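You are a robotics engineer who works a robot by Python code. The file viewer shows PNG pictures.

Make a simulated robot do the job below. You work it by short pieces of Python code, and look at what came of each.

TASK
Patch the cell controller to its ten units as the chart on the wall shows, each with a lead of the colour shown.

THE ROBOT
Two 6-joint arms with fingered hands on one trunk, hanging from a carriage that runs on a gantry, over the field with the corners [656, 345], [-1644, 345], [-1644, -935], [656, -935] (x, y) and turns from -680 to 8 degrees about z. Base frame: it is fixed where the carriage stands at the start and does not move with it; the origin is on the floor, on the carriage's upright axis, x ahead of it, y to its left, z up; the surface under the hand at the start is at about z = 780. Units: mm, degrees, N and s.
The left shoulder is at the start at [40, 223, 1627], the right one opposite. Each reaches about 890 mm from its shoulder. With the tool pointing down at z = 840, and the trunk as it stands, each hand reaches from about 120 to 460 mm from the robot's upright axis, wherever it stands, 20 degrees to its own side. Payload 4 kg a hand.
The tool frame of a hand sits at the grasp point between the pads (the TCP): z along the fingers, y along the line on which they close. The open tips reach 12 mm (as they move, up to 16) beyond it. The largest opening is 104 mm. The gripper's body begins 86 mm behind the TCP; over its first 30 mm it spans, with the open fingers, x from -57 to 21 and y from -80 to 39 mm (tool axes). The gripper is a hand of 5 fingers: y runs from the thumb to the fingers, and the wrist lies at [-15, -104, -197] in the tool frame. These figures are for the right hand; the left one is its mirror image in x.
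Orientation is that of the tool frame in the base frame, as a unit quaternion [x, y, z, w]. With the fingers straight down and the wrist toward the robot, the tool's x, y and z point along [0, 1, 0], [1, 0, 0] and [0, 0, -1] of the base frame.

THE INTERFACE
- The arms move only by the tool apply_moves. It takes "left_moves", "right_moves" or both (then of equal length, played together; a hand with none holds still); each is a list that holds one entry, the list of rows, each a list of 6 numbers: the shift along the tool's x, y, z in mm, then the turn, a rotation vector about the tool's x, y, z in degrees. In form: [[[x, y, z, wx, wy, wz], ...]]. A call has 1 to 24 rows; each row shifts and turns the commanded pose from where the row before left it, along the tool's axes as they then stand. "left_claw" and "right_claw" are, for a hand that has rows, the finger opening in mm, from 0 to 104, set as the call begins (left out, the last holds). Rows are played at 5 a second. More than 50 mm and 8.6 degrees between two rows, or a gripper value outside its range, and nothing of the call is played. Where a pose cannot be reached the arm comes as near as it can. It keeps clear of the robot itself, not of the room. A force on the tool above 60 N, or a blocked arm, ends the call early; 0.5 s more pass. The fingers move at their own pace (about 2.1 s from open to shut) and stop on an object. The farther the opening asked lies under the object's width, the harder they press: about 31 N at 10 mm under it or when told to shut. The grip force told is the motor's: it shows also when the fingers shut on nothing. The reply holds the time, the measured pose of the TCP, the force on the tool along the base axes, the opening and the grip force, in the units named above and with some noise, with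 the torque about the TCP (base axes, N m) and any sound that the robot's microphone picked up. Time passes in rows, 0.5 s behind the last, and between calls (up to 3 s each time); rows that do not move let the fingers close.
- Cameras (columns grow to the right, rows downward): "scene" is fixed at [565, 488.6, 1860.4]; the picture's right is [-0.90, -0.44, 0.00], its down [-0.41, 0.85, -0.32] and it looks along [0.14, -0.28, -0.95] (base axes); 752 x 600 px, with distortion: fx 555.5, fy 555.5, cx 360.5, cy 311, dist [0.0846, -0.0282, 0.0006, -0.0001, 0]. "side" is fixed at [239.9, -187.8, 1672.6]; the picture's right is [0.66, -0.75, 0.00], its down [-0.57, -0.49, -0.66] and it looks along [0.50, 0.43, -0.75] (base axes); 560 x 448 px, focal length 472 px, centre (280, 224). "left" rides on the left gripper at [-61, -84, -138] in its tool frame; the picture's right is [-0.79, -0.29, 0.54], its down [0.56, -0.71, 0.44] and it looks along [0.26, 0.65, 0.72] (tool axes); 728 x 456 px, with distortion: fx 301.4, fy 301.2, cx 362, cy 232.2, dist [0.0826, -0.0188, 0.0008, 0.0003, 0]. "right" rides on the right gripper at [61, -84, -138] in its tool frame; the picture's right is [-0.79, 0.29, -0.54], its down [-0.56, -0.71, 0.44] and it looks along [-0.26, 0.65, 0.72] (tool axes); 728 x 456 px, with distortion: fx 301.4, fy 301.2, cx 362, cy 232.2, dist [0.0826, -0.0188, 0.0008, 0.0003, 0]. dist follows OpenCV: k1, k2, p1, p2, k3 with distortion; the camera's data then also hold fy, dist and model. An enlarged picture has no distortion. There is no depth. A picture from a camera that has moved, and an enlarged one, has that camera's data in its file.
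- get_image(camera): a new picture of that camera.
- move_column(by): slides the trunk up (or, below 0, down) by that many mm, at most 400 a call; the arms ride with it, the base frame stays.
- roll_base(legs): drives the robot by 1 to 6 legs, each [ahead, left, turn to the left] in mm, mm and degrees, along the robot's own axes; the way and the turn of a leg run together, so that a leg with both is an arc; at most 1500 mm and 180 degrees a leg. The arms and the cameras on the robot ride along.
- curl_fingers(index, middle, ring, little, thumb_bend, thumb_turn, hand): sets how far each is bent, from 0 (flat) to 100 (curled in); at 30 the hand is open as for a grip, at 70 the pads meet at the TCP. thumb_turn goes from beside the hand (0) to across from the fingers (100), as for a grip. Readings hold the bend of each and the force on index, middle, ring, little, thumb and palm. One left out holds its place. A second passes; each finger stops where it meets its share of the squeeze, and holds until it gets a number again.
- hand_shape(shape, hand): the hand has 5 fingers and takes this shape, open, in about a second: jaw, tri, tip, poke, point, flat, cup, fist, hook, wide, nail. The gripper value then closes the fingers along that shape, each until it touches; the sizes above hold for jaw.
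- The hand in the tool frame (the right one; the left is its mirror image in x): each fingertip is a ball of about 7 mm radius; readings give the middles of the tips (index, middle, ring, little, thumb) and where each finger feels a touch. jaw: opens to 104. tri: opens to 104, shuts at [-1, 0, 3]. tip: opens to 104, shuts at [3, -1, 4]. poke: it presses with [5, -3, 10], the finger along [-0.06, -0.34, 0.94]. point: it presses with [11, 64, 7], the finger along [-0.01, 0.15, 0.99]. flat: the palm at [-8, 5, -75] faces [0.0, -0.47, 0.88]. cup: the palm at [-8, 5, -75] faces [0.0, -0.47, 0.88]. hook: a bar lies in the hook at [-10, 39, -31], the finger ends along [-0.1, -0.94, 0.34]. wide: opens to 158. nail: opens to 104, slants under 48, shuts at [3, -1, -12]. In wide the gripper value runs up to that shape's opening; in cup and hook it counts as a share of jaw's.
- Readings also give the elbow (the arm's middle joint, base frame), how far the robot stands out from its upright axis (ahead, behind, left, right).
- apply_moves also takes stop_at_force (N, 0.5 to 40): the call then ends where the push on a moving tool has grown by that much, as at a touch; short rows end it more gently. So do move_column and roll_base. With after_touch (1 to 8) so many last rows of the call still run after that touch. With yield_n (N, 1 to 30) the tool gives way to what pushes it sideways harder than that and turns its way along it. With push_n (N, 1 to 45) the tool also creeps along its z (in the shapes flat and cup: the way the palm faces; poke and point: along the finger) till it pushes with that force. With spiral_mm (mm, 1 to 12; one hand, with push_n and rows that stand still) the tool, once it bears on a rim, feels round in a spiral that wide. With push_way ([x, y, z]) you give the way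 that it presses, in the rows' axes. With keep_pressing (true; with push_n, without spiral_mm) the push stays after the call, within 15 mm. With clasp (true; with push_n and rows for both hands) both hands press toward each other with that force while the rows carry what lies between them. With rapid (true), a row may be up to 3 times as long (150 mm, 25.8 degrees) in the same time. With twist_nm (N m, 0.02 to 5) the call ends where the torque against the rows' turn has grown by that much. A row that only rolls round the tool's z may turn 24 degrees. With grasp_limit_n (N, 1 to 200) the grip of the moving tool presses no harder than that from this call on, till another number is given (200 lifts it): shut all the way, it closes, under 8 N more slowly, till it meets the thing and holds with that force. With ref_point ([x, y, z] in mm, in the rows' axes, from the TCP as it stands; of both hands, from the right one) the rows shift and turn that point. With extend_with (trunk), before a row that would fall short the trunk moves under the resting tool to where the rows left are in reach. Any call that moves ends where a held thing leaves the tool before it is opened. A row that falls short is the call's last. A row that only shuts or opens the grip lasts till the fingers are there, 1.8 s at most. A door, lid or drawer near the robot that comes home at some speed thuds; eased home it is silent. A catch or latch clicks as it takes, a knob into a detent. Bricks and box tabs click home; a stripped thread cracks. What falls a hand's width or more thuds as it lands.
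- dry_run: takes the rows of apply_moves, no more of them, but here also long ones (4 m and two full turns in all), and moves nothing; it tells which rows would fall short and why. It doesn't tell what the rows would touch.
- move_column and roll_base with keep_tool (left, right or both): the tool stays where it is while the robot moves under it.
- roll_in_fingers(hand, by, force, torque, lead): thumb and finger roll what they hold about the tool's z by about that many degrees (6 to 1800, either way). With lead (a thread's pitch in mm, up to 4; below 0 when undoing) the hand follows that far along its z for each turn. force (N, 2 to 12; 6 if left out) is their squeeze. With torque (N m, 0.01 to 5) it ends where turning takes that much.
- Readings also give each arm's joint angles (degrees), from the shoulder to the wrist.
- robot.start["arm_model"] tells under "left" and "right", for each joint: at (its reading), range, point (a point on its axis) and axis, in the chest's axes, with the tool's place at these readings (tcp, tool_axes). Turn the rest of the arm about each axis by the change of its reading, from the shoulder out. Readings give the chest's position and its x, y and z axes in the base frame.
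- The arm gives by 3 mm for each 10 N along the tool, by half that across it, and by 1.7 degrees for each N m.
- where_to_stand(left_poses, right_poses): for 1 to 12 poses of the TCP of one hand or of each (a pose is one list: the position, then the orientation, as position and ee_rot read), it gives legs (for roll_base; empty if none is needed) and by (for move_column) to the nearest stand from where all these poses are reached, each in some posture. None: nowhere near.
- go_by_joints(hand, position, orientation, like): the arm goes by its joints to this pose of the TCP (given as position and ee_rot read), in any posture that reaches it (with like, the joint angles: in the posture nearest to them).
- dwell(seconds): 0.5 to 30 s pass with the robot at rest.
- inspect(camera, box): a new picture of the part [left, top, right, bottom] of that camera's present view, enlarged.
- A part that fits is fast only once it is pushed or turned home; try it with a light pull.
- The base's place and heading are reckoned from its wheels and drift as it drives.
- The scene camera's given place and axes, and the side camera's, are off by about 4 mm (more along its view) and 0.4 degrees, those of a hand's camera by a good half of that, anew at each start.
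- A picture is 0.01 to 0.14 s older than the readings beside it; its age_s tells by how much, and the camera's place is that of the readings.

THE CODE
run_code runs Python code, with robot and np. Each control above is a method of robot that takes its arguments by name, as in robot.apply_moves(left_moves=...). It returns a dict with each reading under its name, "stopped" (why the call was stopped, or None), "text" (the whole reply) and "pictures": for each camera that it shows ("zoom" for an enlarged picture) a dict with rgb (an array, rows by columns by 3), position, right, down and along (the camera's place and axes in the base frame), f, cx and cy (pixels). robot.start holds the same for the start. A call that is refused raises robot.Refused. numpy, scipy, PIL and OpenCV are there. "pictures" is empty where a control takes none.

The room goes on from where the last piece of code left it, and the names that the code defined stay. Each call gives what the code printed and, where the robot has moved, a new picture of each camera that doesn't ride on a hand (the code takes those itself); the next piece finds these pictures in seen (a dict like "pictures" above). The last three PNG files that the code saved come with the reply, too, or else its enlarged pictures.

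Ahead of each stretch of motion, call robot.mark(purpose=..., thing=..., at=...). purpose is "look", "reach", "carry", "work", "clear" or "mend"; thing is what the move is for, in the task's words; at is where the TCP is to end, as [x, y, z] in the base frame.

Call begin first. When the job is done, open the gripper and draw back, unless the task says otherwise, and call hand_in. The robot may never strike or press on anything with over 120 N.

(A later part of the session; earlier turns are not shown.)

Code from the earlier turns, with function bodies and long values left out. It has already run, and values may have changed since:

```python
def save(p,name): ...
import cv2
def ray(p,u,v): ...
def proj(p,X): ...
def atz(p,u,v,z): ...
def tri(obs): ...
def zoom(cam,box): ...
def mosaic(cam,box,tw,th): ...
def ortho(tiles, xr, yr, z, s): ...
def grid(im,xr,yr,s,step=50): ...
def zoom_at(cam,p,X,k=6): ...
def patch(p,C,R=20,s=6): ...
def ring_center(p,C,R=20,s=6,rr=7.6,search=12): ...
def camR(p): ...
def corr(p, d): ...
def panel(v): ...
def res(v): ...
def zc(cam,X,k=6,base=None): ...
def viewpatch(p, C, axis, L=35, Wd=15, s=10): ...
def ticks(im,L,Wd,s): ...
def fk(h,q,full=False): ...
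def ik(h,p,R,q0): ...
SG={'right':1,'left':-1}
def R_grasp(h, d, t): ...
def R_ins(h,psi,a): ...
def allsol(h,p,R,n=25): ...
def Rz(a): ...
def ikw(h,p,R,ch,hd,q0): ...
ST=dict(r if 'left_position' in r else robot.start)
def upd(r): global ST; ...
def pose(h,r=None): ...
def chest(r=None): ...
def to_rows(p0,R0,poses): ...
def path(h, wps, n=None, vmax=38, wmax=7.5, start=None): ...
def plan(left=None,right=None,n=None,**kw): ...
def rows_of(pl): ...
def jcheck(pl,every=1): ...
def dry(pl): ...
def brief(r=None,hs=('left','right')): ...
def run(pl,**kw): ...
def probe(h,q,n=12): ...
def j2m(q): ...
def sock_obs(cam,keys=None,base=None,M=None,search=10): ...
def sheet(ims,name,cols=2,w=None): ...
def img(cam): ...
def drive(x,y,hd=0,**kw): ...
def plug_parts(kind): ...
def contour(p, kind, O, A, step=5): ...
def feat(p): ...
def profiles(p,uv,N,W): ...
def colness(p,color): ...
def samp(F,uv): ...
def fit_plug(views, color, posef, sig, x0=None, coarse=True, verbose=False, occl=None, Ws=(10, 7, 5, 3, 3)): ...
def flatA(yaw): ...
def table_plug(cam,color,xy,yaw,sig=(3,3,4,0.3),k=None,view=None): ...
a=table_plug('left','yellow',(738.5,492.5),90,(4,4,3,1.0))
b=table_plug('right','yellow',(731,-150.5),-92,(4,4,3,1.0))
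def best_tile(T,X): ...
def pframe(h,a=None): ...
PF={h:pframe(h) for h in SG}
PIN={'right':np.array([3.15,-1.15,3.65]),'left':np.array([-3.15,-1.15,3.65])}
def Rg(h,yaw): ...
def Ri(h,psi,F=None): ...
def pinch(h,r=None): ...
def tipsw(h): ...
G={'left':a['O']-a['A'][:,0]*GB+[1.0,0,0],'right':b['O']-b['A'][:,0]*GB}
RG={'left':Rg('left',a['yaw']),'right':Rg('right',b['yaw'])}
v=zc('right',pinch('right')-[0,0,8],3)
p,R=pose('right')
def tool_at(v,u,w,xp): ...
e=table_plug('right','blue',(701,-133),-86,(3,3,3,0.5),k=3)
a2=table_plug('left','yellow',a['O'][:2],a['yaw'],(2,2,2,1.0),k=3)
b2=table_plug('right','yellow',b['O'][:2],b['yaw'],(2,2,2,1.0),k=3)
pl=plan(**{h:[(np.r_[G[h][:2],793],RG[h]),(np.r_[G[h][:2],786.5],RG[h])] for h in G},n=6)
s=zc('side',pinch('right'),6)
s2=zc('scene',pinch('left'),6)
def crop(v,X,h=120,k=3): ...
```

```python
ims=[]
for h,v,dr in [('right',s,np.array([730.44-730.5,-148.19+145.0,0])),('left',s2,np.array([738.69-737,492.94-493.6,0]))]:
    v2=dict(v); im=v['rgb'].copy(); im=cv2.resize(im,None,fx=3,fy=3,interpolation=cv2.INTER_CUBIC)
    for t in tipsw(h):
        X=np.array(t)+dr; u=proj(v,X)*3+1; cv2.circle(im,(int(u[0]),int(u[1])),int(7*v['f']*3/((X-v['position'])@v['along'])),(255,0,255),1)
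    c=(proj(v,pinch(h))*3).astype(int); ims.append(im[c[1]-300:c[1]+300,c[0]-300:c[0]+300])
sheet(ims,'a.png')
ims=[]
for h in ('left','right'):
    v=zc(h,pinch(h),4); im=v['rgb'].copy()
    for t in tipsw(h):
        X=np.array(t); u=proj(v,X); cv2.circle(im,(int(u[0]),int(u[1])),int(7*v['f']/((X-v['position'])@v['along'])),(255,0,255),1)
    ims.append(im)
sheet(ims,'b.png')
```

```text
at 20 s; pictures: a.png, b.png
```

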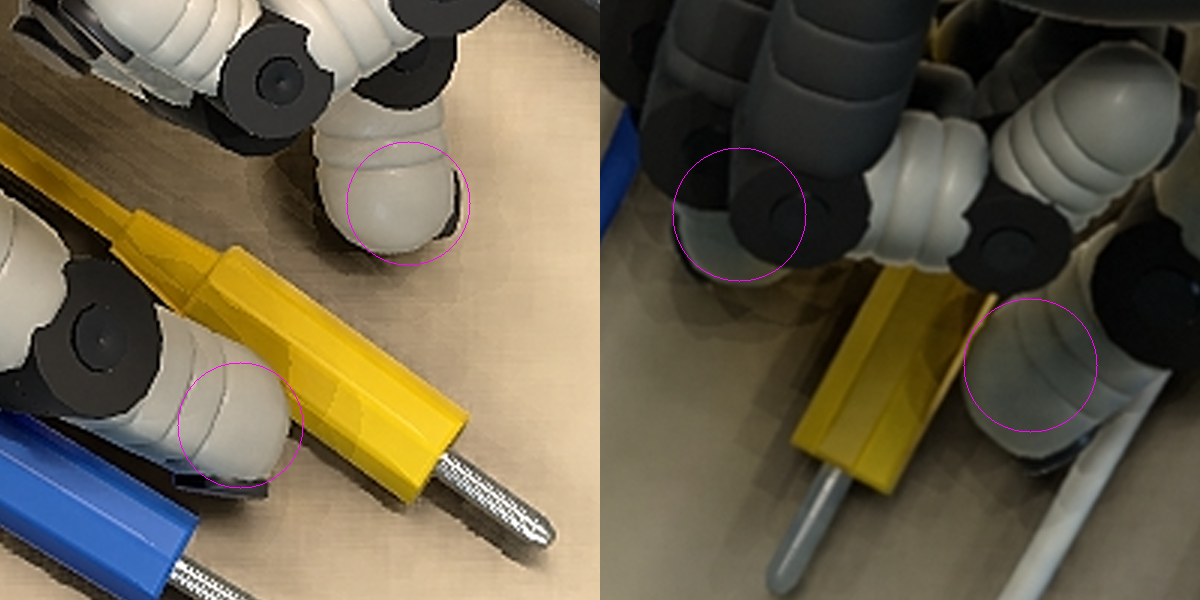

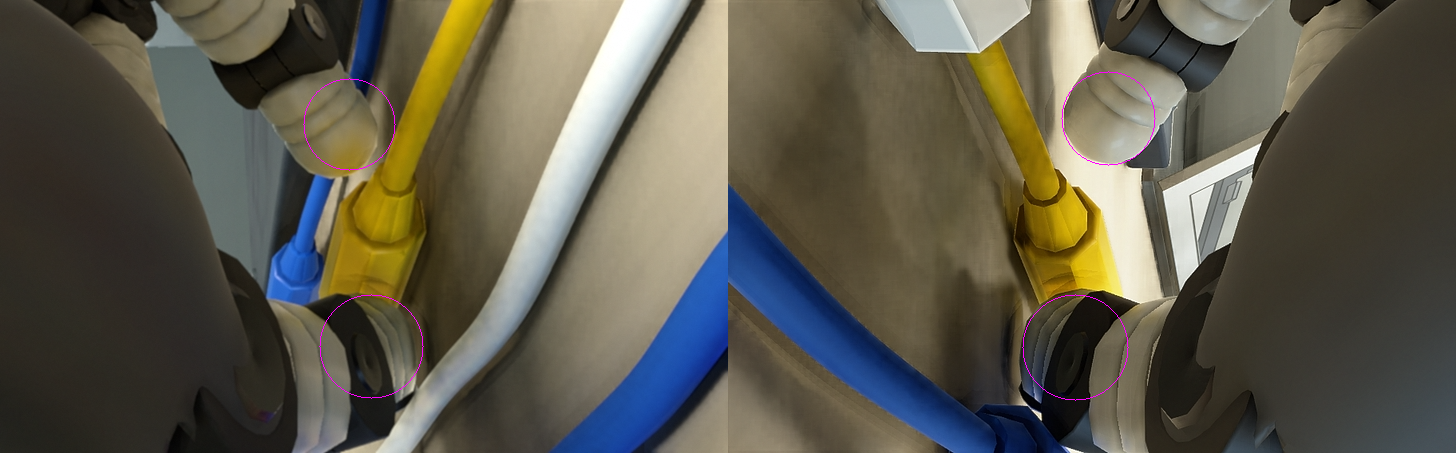

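```python
def shift_rows(h,ds):
    p,R=pose(h); return [[[float(v) for v in np.r_[R.T@np.array(d,float),0,0,0]] for d in ds]]
ds=[[-1.5,0,-0.4],[-1.5,0,-0.4],[0,0,0],[0,0,0],[0,0,0]]
r=upd(robot.apply_moves(left_moves=shift_rows('left',ds),right_moves=shift_rows('right',ds),left_claw=0,right_claw=0)); brief()
print(r.get('left_touch'),r.get('right_touch'))
for h in G: print(h,tipsw(h),pinch(h))
s=zc('side',pinch('right'),6); s2=zc('scene',pinch('left'),6)
sheet([zc(h,pinch(h),4) for h in ('left','right')]+[crop(s2,pinch('left'),110,2),crop(s,pinch('right'),110,2)],'a.png')
```

```text
t 22.3 stopped: stopped in row 5 (left hand): the held thing left the tool; the commanded pose is now the measured one base [296.0, 169.1, -0.4] chest z 1432.7 {}
  left [736.2, 472.7, 793.9] F [-1.6, -1.1, 4.7] w 1.4 grip 0.0 tips [-4.9, -6.1, -0.2] [3.7, 3.5, -1.3] ff [0.0, 0.0, 0.0, 0.0, 0.0, 0.1] q [   1.   -6.   46. -106.  -49.   73.]
  right [730.8, -124.7, 790.9] F [-0.5, 0.1, -0.2] w 14.2 grip 30.7 tips [5.4, -11.9, -6.0] [-2.8, 10.2, -5.9] ff [0.0, 0.0, 0.0, 0.0, 0.0, 0.0] q [   2.   -8.   44. -106.  -52.   75.]
  > left joints allow a turn about the tool's z of: [140.0, -30.0]
  > right joints allow a turn about the tool's z of: [30.0, -140.0]
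  > stopped in row 5 (left hand): the held thing left the tool; the commanded pose is now the measured one
None None
left [[731.3, 468.9, 789.1], [738.7, 474.3, 798.2]] [735.96 473.52 789.02]
right [[720.5, -115.1, 788.0], [739.9, -123.2, 798.8]] [ 730.55 -125.51  786.02]
at 23 s; pictures: scene, side, a.png
```

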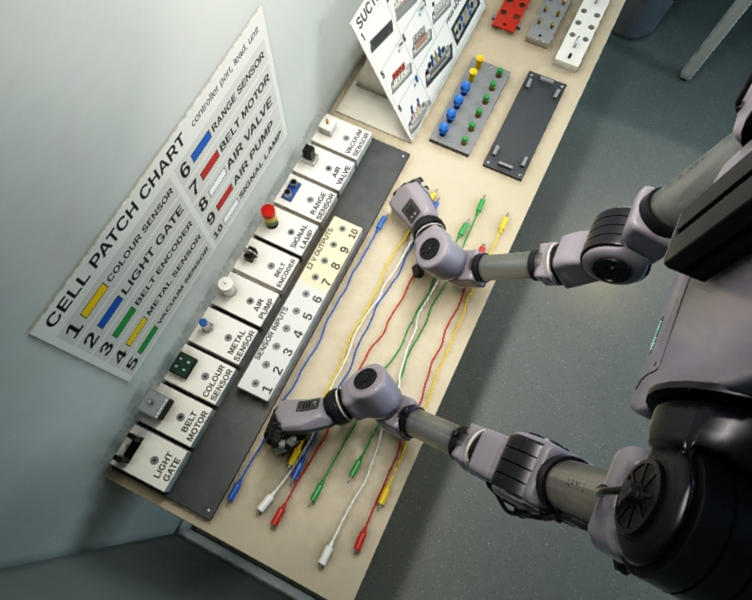

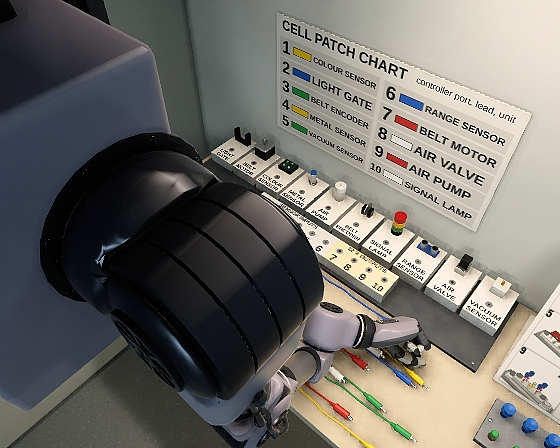

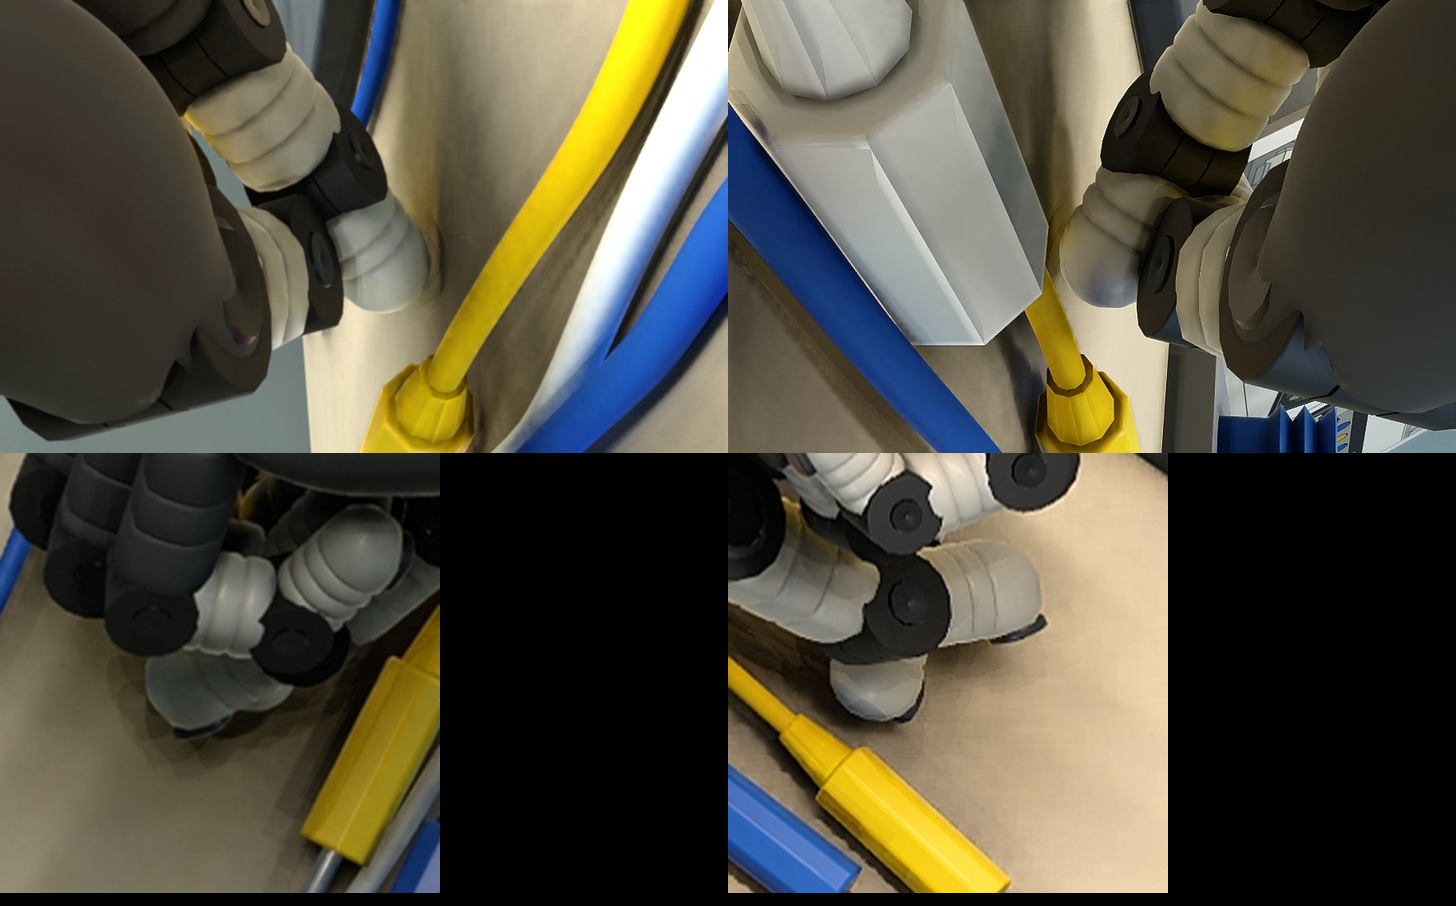

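```python
robot.mark(purpose='mend',thing='yellow lead for port 1, plugs rolled out of the pinch',at=[725,475,825])
pl=plan(**{h:[(pinch(h)+[0,0,14],RG[h])] for h in G},n=2)
r=run(pl); 
pl=plan(**{h:[(pinch(h)+[-8,0,22],RG[h])] for h in G},n=4)
r=run(pl,left_claw=20,right_claw=20,grasp_limit_n=8); brief()
sheet([zc(h,pinch(h)-[10,0,25],2) for h in ('left','right')]+[zc('scene',(720,480,790)),zc('side',(715,-125,790))],'a.png')
```

```text
t 25.0 stopped: None base [296.0, 169.1, -0.4] chest z 1432.6 {}
  left [726.9, 473.4, 828.3] F [0.1, 0.2, -0.4] w 17.7 grip 0.0 tips [-8.1, 16.0, 4.0] [0.8, -17.2, 3.0] ff [0.0, 0.1, 0.0, 0.0, 0.0, 0.0] q [  -4.   -8.   58. -102.  -48.   64.]
  right [721.1, -126.0, 827.9] F [0.1, 0.4, 0.7] w 19.0 grip 0.1 tips [6.1, 16.0, 4.3] [-0.3, -17.5, 3.0] ff [0.0, 0.0, 0.1, 0.0, 0.1, 0.0] q [  -4.   -9.   58. -101.  -50.   64.]
  > left joints allow a turn about the tool's z of: [160.0, -50.0]
  > right joints allow a turn about the tool's z of: [50.0, -160.0]
at 25 s; pictures: scene, side, a.png
```

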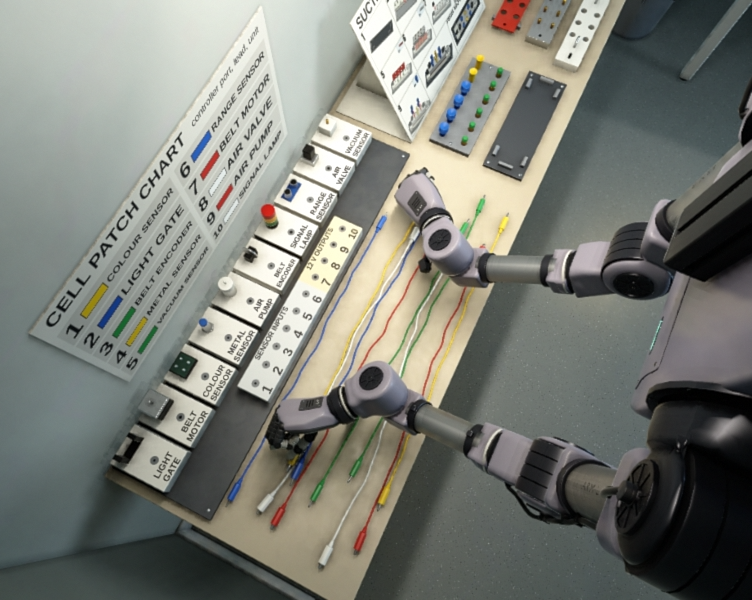

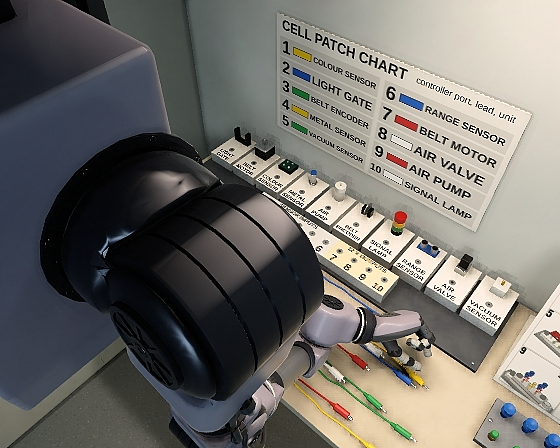

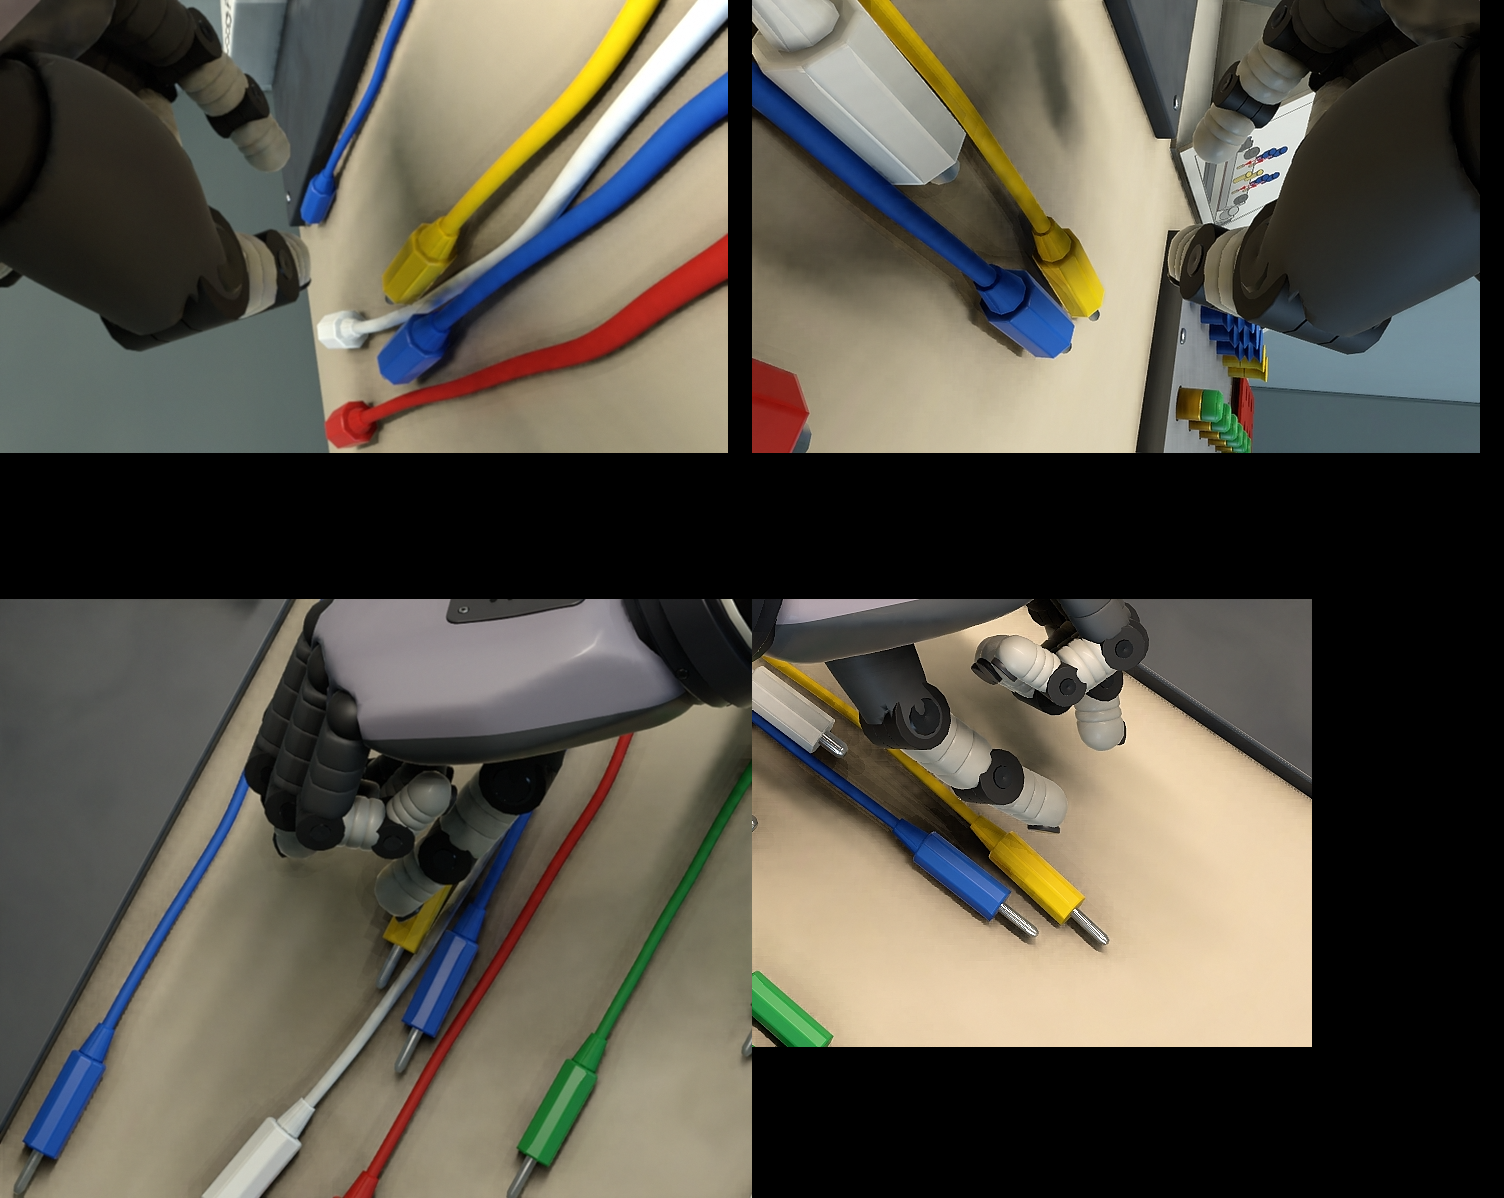

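```python
r=upd(robot.curl_fingers(hand='right',thumb_turn=93)); print(r['right_bend'],r['right_fingertips'])
r=upd(robot.curl_fingers(hand='left',thumb_turn=92)); print(r['left_bend'],r['left_fingertips']); brief()
sheet([zc(h,pinch(h),4) for h in ('left','right')],'a.png')
```

```text
[63.0, 93.0, 95.0, 96.0, 62.0, 95.0] [[6.1, 16.0, 4.3], [-9.4, -2.8, -48.6], [-25.2, -7.2, -56.3], [-41.5, -9.6, -61.8], [10.4, -18.5, 2.6]]
[63.0, 93.0, 95.0, 96.0, 62.0, 94.0] [[-8.1, 16.0, 4.0], [10.4, -3.6, -47.3], [26.0, -8.3, -55.3], [41.9, -10.0, -61.9], [-9.4, -19.1, 2.9]]
t 26.9 stopped: None base [296.0, 169.1, -0.4] chest z 1432.6 {}
  left [727.2, 473.5, 828.4] F [1.6, 0.4, 0.1] w 20.8 grip 0.0 tips [-8.1, 16.0, 4.0] [-9.4, -19.1, 2.9] ff [0.1, 0.0, 0.0, 0.0, 0.2, 0.0] q [  -4.   -8.   58. -102.  -48.   64.]
  right [721.3, -126.1, 827.9] F [0.7, 0.0, -0.5] w 20.3 grip 0.1 tips [6.1, 16.0, 4.3] [10.4, -18.5, 2.6] ff [0.0, 0.1, 0.0, 0.0, 0.1, 0.0] q [  -4.   -9.   58. -101.  -50.   64.]
at 27 s; pictures: scene, side, a.png
```

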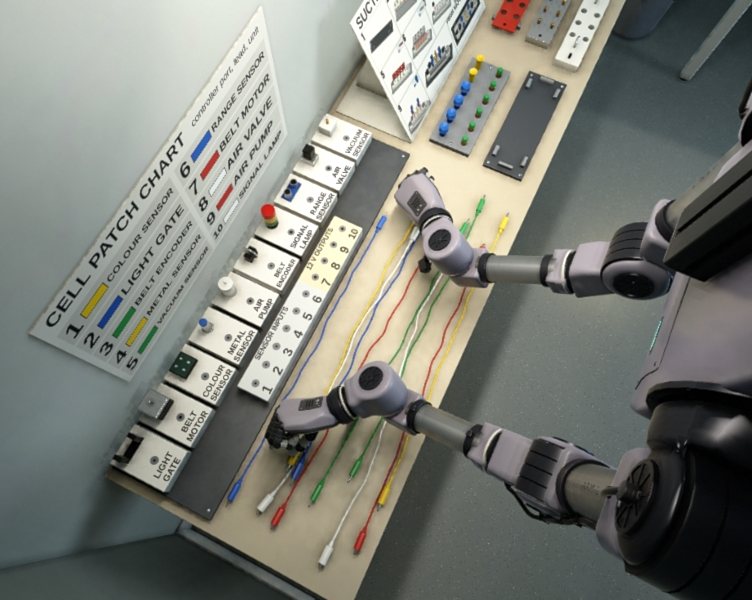

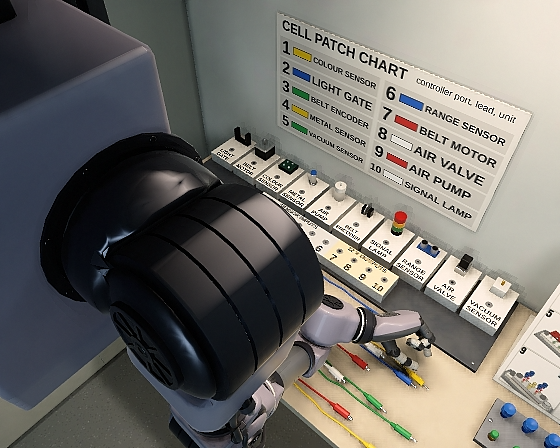

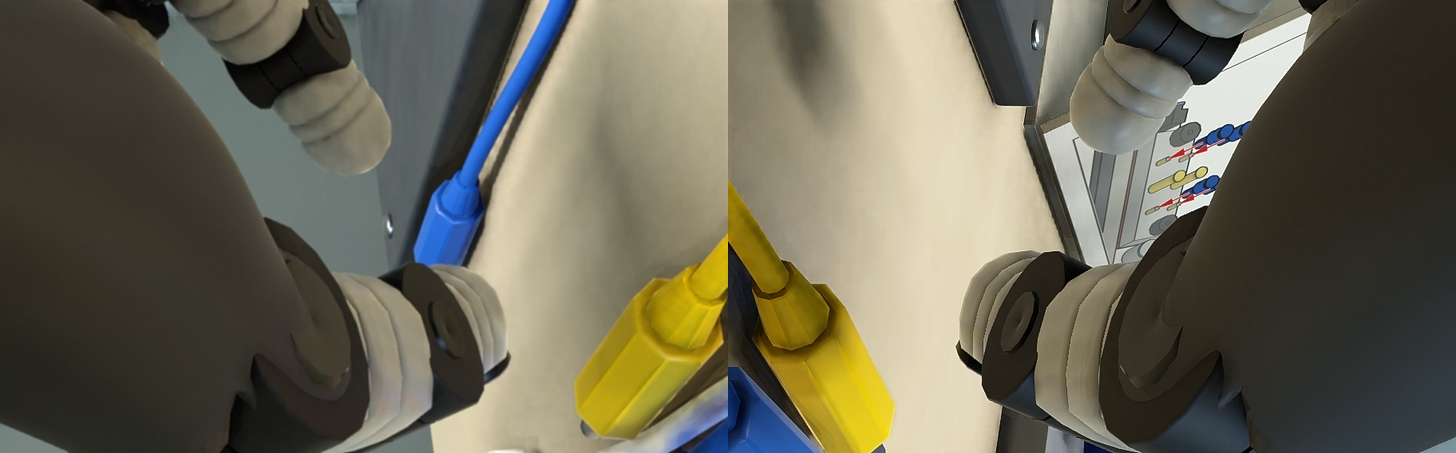

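```python
r=upd(robot.curl_fingers(hand='right',thumb_turn=96)); print(r['right_bend'],r['right_fingertips'])
r=upd(robot.curl_fingers(hand='left',thumb_turn=95)); print(r['left_bend'],r['left_fingertips'])
a=table_plug('left','yellow',(708,495),88,(5,4,5,0.6),k=3); b=table_plug('right','yellow',(711,-150),-93,(5,4,5,0.6),k=3)
a3=table_plug('left','blue',(690,508),90,(2,3,2,0.6),k=3); b3=table_plug('right','blue',(698,-133),-88,(3,3,4,0.6),k=3)
c=table_plug('side','yellow',(711,-153),-93,(4,4,5,0.05)); d=table_plug('side','blue',(698,-135),-88,(3,3,4,0.05))
sheet(a['ov']+b['ov']+a3['ov']+b3['ov']+c['ov']+d['ov'],'a.png',3)
```

```text
[63.0, 93.0, 95.0, 96.0, 62.0, 98.0] [[6.1, 16.0, 4.3], [-9.4, -2.8, -48.6], [-25.2, -7.2, -56.3], [-41.5, -9.6, -61.8], [5.6, -19.6, 3.3]]
[63.0, 93.0, 95.0, 96.0, 62.0, 97.0] [[-8.1, 16.0, 4.0], [10.4, -3.6, -47.3], [26.0, -8.3, -55.3], [41.9, -10.0, -61.9], [-6.1, -18.6, 2.3]]
left yellow front [708.74 494.4  786.19] yaw 89.3 sd [0.36 0.96 0.32 0.38] [(43, 81)]
right yellow front [ 700.12 -152.19  786.41] yaw -98.1 sd [0.3  1.26 0.32 0.42] [(45, 87)]
left blue front [691.21 512.81 786.37] yaw 90.3 sd [0.18 0.84 0.24 0.29] [(50, 73)]
right blue front [ 686.43 -133.56  785.56] yaw -91.4 sd [0.27 0.82 0.3  0.41] [(24, 91)]
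side yellow front [ 700.13 -149.65  785.5 ] yaw -98.1 sd [0.11 0.19 0.28 0.05] [(90, 98)]
side blue front [ 686.37 -131.1   785.5 ] yaw -92.3 sd [0.12 0.21 0.33 0.05] [(63, 95)]
at 29 s; pictures: scene, side, a.png
```

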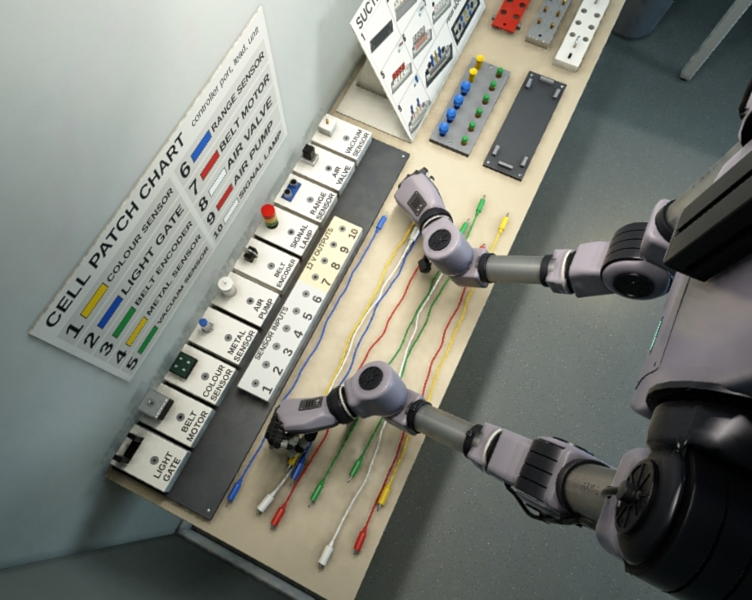

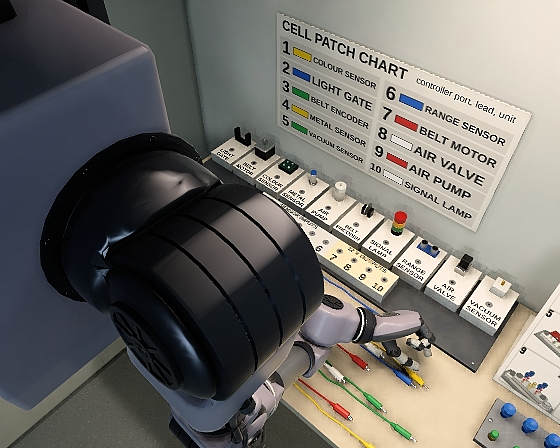

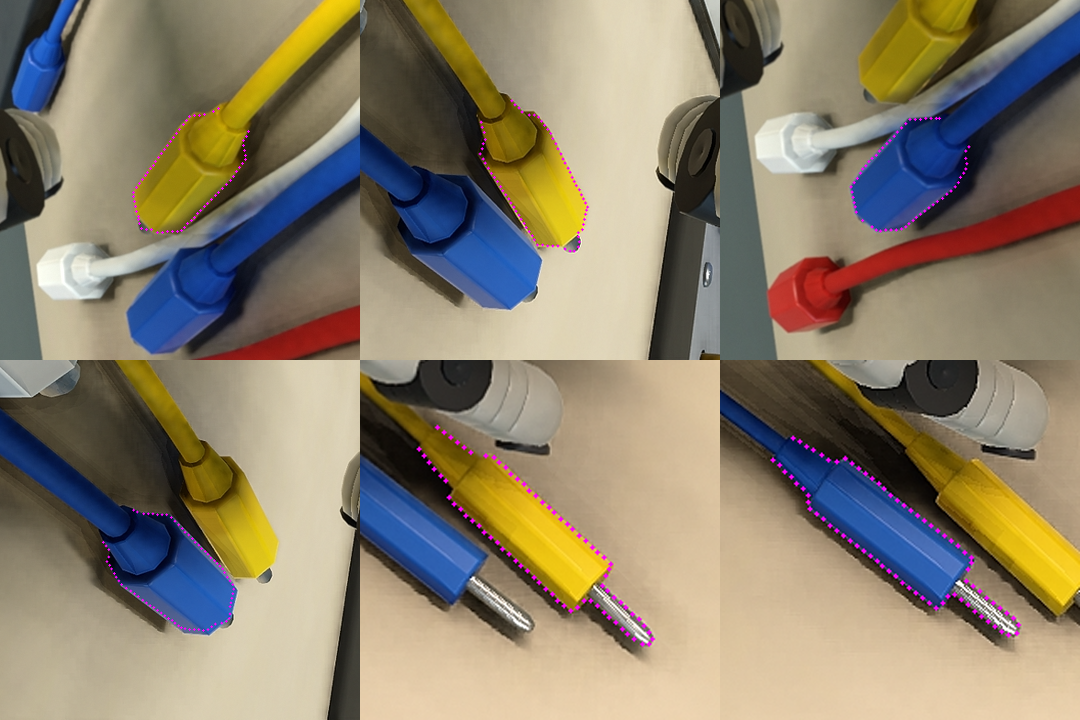

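```python
AA=31
def pframe(h,a=None):
    a=np.radians(a or AA); s=SG[h]; y=np.array([0.0*s,1,0.035]); y/=np.linalg.norm(y)
    d=np.array([-s*np.sin(a),0,np.cos(a)]); d-=y*(d@y); d/=np.linalg.norm(d)
    return np.stack([d,y,np.cross(d,y)],1)
PF={h:pframe(h) for h in SG}
PIN={'right':np.array([5.7,-1.3,3.6]),'left':np.array([-6.2,-1.3,3.3])}
robot.mark(purpose='mend',thing='yellow lead for port 1, slide its plugs clear of the neighbours',at=[708,476,797])
for h in ('right','left'):
    r=upd(robot.curl_fingers(hand=h,index=69.5,thumb_bend=69.5)); print(r[h+'_bend'],r[h+'_fingertips'][0],r[h+'_fingertips'][4],r[h+'_finger forces'],r[h+'_gripper_width'])
G={'left':np.array([708.3,475,0]),'right':np.array([702.3,-133,0])}
RG={'left':Rg('left',89.3),'right':Rg('right',-96)}
pl=plan(**{h:[(np.r_[G[h][:2],803],RG[h])] for h in G},n=5); dry(pl)
r=run(pl); brief()
for h in G: print(h,tipsw(h),pinch(h))
sheet([zc(h,pinch(h)-[0,0,6],4) for h in ('left','right')],'a.png')
```

```text
[67.0, 93.0, 95.0, 96.0, 68.0, 99.0] [6.4, 9.6, 3.3] [5.1, -9.7, 3.3] [0.0, 0.1, 0.0, 0.0, 0.0, 0.0] 5.2
[67.0, 93.0, 95.0, 96.0, 68.0, 98.0] [-5.8, 9.5, 4.0] [-6.0, -10.0, 2.6] [0.0, 0.0, 0.1, 0.0, 0.1, 0.0] 4.6
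  left 5 rows; end q [  -6.   -7.   57. -103.  -46.   52.] margin 15 err 0.0 min|q6| 46 max step 3
  right 5 rows; end q [  -3.   -9.   53. -101.  -52.   53.] margin 14 err 0.0 min|q6| 50 max step 3
  dry: every row is in reach
left fingertips at the last pose, as now bent (base frame): [[719.0, 476.0, 802.0], [703.0, 441.0, 842.0], [699.0, 443.0, 860.0], [697.0, 445.0, 877.0], [700.0, 476.0, 802.0]]
right fingertips at the last pose, as now bent (base frame): [[714.0, -133.0, 803.0], [704.0, -96.0, 843.0], [700.0, -97.0, 860.0], [696.0, -100.0, 877.0], [695.0, -131.0, 804.0]]
t 32.6 stopped: None base [296.0, 169.1, -0.4] chest z 1432.6 {}
  left [708.5, 476.9, 808.1] F [-0.6, -0.3, 0.0] w 4.6 grip 0.1 tips [-5.8, 9.5, 4.0] [-6.0, -10.0, 2.6] ff [0.0, 0.1, 0.0, 0.1, 0.0, 0.0] q [  -6.   -7.   57. -103.  -45.   53.]
  right [704.9, -131.8, 809.1] F [-0.6, 0.9, 0.3] w 4.4 grip 0.1 tips [5.5, 9.3, 4.6] [5.1, -9.7, 3.3] ff [0.0, 0.0, 0.0, 0.0, 0.0, 0.0] q [  -2.   -9.   53. -100.  -52.   53.]
  > left joints allow a turn about the tool's z of: [140.0, -40.0]
  > right joints allow a turn about the tool's z of: [40.0, -130.0]
left [[718.1, 476.9, 801.2], [698.6, 476.5, 801.4]] [707.31 476.57 801.07]
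right [[714.2, -133.6, 802.2], [695.3, -131.3, 802.8]] [ 703.74 -131.86  802.33]
at 33 s; pictures: scene, side, a.png
```

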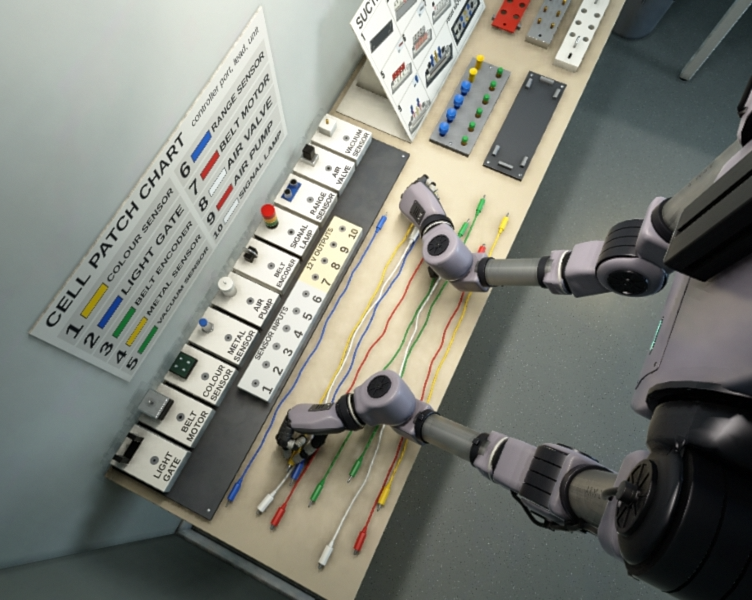

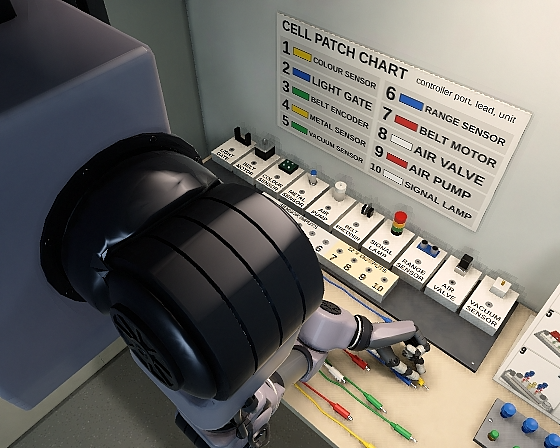

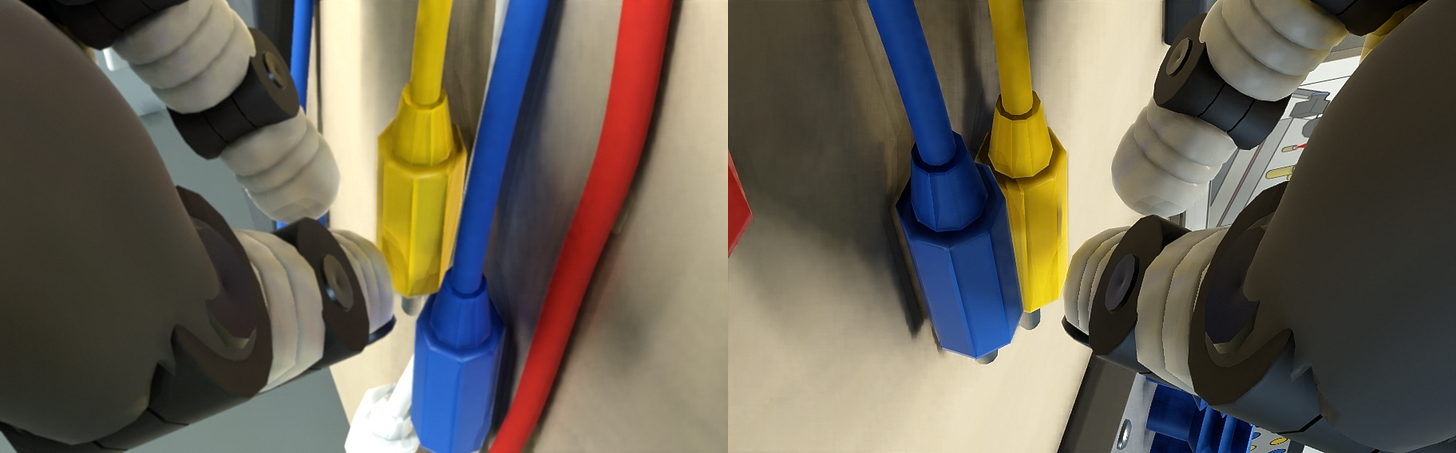

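```python
r=upd(robot.curl_fingers(hand='right',index=71.5,thumb_bend=71)); h='right'; print(r[h+'_bend'],r[h+'_fingertips'][0],r[h+'_fingertips'][4],r[h+'_finger forces'],r[h+'_gripper_width'])
pl=plan(left=[(np.array([708.0,475,794.3]),RG['left'])],right=[(np.array([702,-135,796.0]),RG['right'])],n=4)
r=run(pl); brief(); print(r.get('left_touch'),r.get('right_touch'))
for h in G: print(h,tipsw(h),pinch(h))
sheet([zc(h,pinch(h)-[0,0,6],4) for h in ('left','right')],'a.png')
```

```text
[71.0, 93.0, 95.0, 96.0, 69.0, 99.0] [5.9, 5.7, 2.8] [4.6, -8.0, 3.1] [0.1, 0.1, 0.1, 0.0, 0.0, 0.0] 0.2
t 34.9 stopped: None base [296.0, 169.1, -0.4] chest z 1432.6 {}
  left [709.9, 475.2, 803.3] F [-0.2, -0.6, 1.1] w 4.7 grip 1.1 tips [-5.8, 9.5, 4.0] [-6.0, -10.0, 2.6] ff [0.0, 0.1, 0.1, 0.0, 1.7, 0.0] q [  -4.   -7.   54. -104.  -46.   54.]
  right [702.8, -135.9, 803.5] F [-0.4, 0.0, 0.6] w 0.2 grip 1.1 tips [5.9, 5.7, 2.8] [4.7, -6.4, 2.9] ff [0.0, 0.0, 0.0, 0.1, 1.7, 0.0] q [  -2.   -8.   51. -101.  -52.   55.]
  > left joints allow a turn about the tool's z of: [130.0, -40.0]
  > right joints allow a turn about the tool's z of: [30.0, -130.0]
[None, None, None, None, [-10.1, -5.8, 6.0]] [None, None, None, None, [8.4, -3.3, 4.8]]
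left [[719.5, 475.2, 796.4], [700.0, 474.8, 796.7]] [708.69 474.91 796.27]
right [[708.7, -135.7, 797.1], [696.6, -135.5, 797.8]] [ 701.66 -135.97  796.73]
at 35 s; pictures: scene, side, a.png
```

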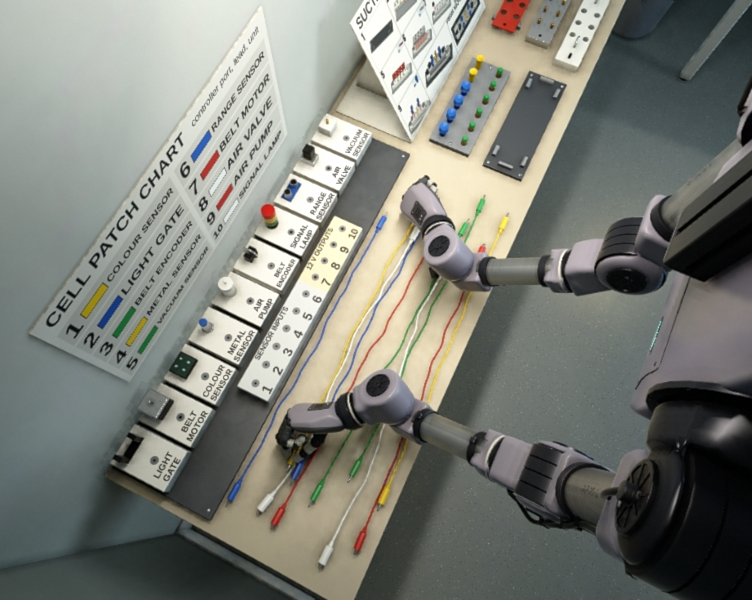

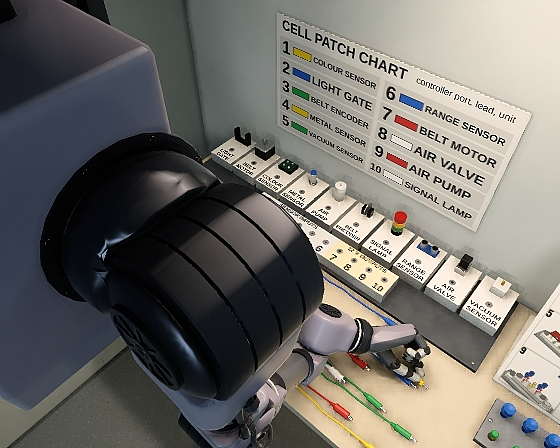

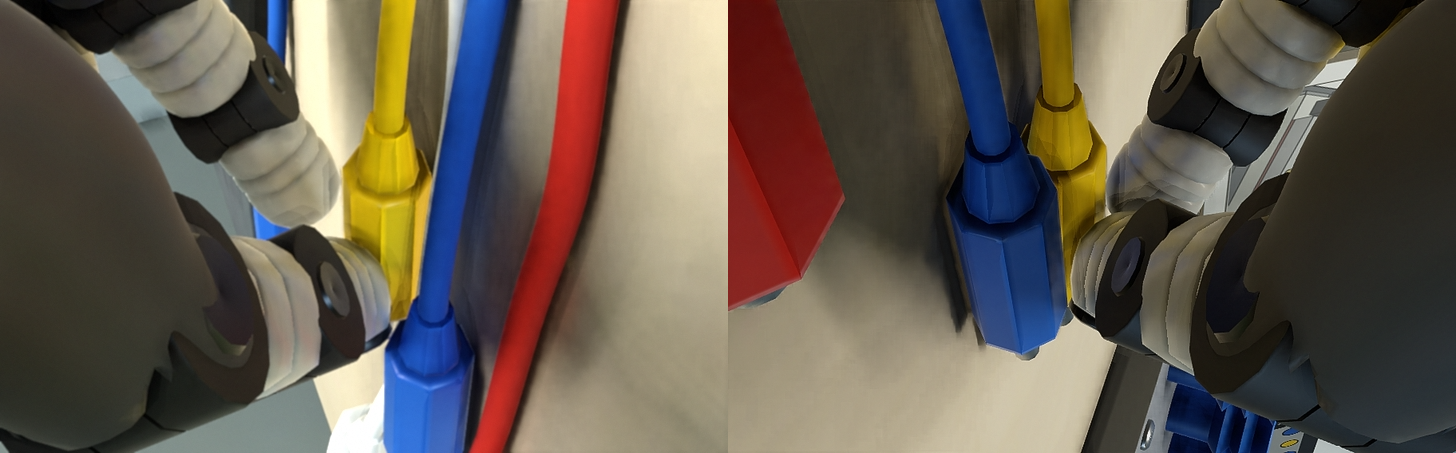

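```python
ds=[[1,0,-1.3],[3,0,-0.2],[5,0,0],[6,0,0],[6,0,0],[4,0,0]]
r=upd(robot.apply_moves(left_moves=shift_rows('left',ds),right_moves=shift_rows('right',ds))); brief()
print(r.get('left_touch'),r.get('right_touch'))
for h in G: print(h,tipsw(h),pinch(h))
s=zc('side',pinch('right'),6); s2=zc('scene',pinch('left'),6)
sheet([zc(h,pinch(h)-[0,0,6],4) for h in ('left','right')]+[crop(s2,pinch('left'),110,2),crop(s,pinch('right'),110,2)],'a.png')
```

```text
t 36.7 stopped: None base [296.0, 169.1, -0.4] chest z 1432.7 {}
  left [734.6, 474.4, 800.7] F [-1.3, 0.1, 0.6] w 4.6 grip 1.1 tips [-5.8, 9.5, 4.0] [-7.6, -10.5, 4.1] ff [0.3, 0.0, 0.0, 0.0, 1.6, 0.0] q [   0.   -7.   49. -104.  -46.   55.]
  right [727.9, -135.7, 802.9] F [-2.4, 0.0, 7.9] w 1.0 grip 4.9 tips [5.9, 5.3, 3.6] [4.1, -9.9, 4.1] ff [0.0, 0.0, 0.1, 0.1, 8.9, 0.1] q [   3.   -8.   46. -101.  -53.   55.]
  > left joints allow a turn about the tool's z of: [120.0, -30.0]
  > right joints allow a turn about the tool's z of: [30.0, -120.0]
[[-9.9, 5.0, 7.1], None, None, None, [-11.4, -6.1, 5.8]] [None, None, None, None, [9.1, -11.3, 10.2]]
left [[744.2, 474.4, 793.8], [724.2, 474.5, 791.9]] [733.38 474.1  793.67]
right [[733.3, -136.2, 796.1], [718.0, -136.4, 797.1]] [ 726.71 -135.8   796.14]
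at 37 s; pictures: scene, side, a.png
```

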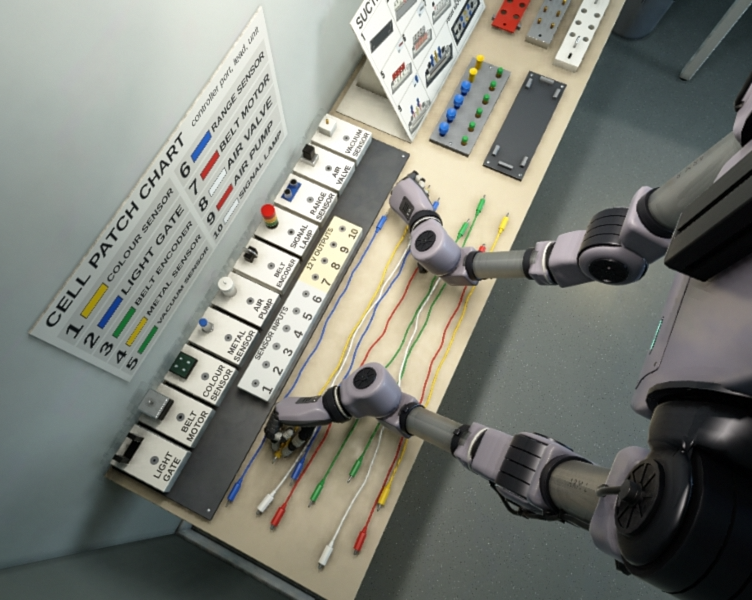

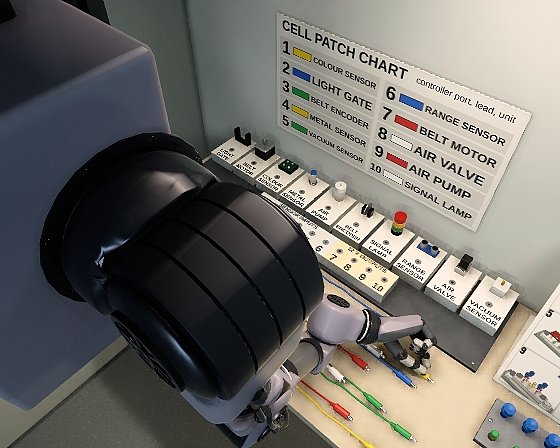

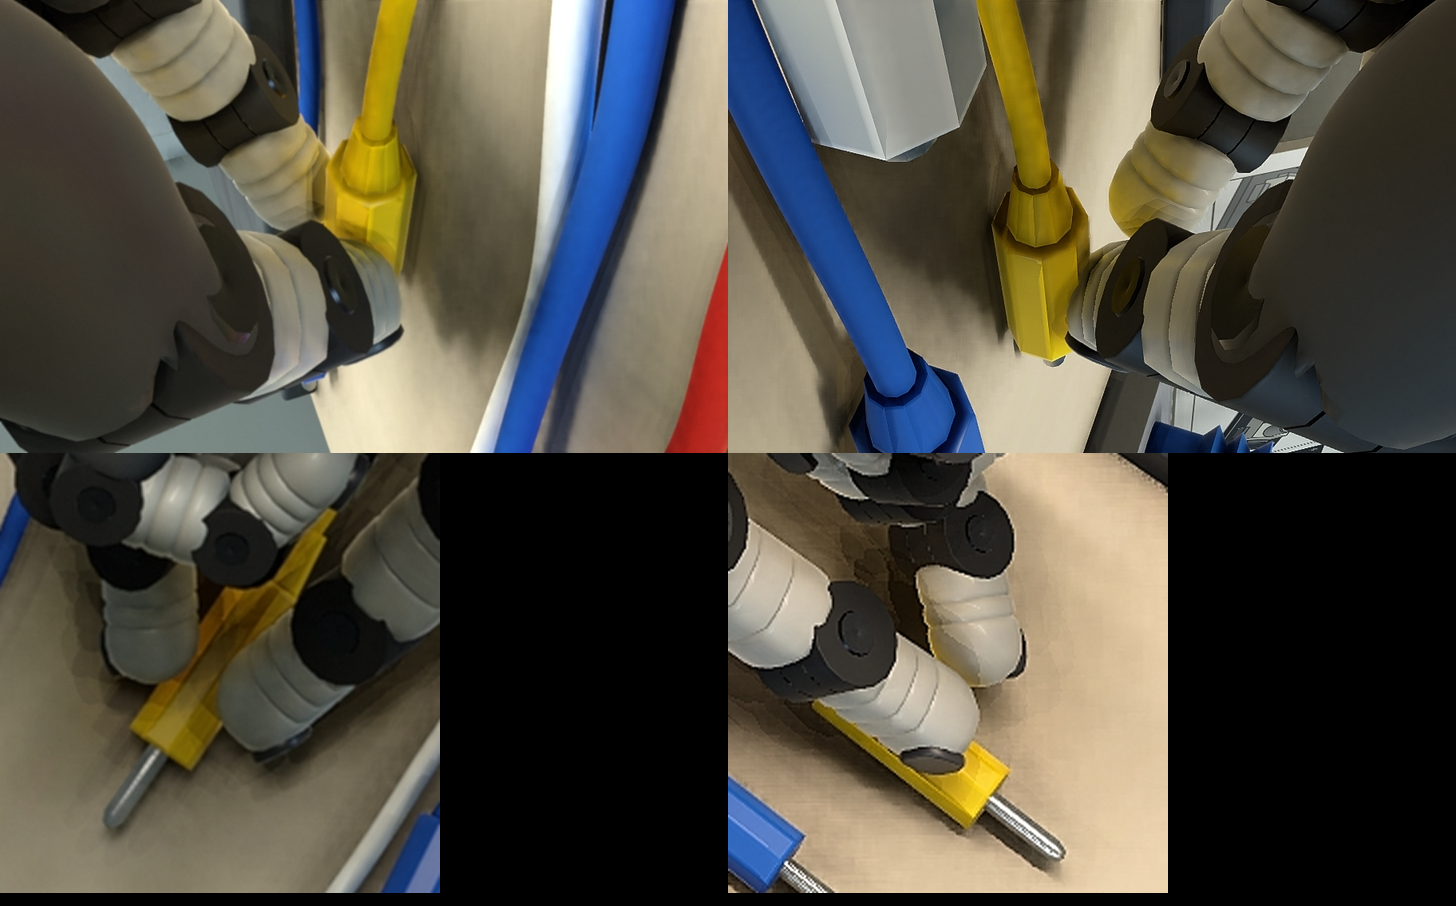

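```python
r=upd(robot.apply_moves(left_moves=shift_rows('left',[[0,0,4],[0,0,4]]),right_moves=shift_rows('right',[[0,0,4],[-4,0,3]])))
for h in ('right','left'):
    r=upd(robot.curl_fingers(hand=h,index=61,thumb_bend=61)); print(r[h+'_bend'],r[h+'_fingertips'][0],r[h+'_fingertips'][4],r[h+'_finger forces'],r[h+'_gripper_width'])
for h in G: print(h,tipsw(h),pinch(h))
a=table_plug('left','yellow',(734,494),90,(3,3,5,0.6),k=3); b=table_plug('right','yellow',(720,-152),-95,(3,3,5,0.6),k=3)
c=table_plug('side','yellow',(719,-150),-95,(3,3,5,0.05)); d=table_plug('scene','yellow',(735,493),90,(3,3,4,0.05))
sheet(a['ov']+b['ov']+c['ov']+d['ov'],'a.png',4)
```

```text
[67.0, 93.0, 95.0, 96.0, 61.0, 98.0] [6.7, 11.8, 2.4] [5.2, -21.5, 3.2] [0.1, 0.1, 0.0, 0.0, 0.0, 0.1] 17.6
[64.0, 93.0, 95.0, 96.0, 61.0, 97.0] [-6.4, 14.1, 3.6] [-6.4, -20.2, 2.0] [0.0, 0.1, 0.0, 0.0, 0.0, 0.0] 20.5
left [[749.4, 471.7, 796.8], [715.0, 472.0, 797.1]] [733.99 472.31 796.87]
right [[748.4, -137.4, 797.4], [707.5, -134.1, 799.0]] [ 727.63 -135.76  798.73]
left yellow front [742.19 491.29 786.36] yaw 81.4 sd [0.61 0.96 0.47 0.26] [(58, 75)]
right yellow front [ 721.51 -154.74  786.32] yaw -92.4 sd [0.42 1.06 0.53 0.26] [(49, 79)]
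side yellow front [ 720.02 -150.26  785.5 ] yaw -91.6 sd [0.11 0.19 0.43 0.05] [(61, 98)]
scene yellow front [743.19 488.25 785.5 ] yaw 80.9 sd [0.1  0.23 0.37 0.05] [(58, 98)]
at 40 s; pictures: scene, side, a.png
```

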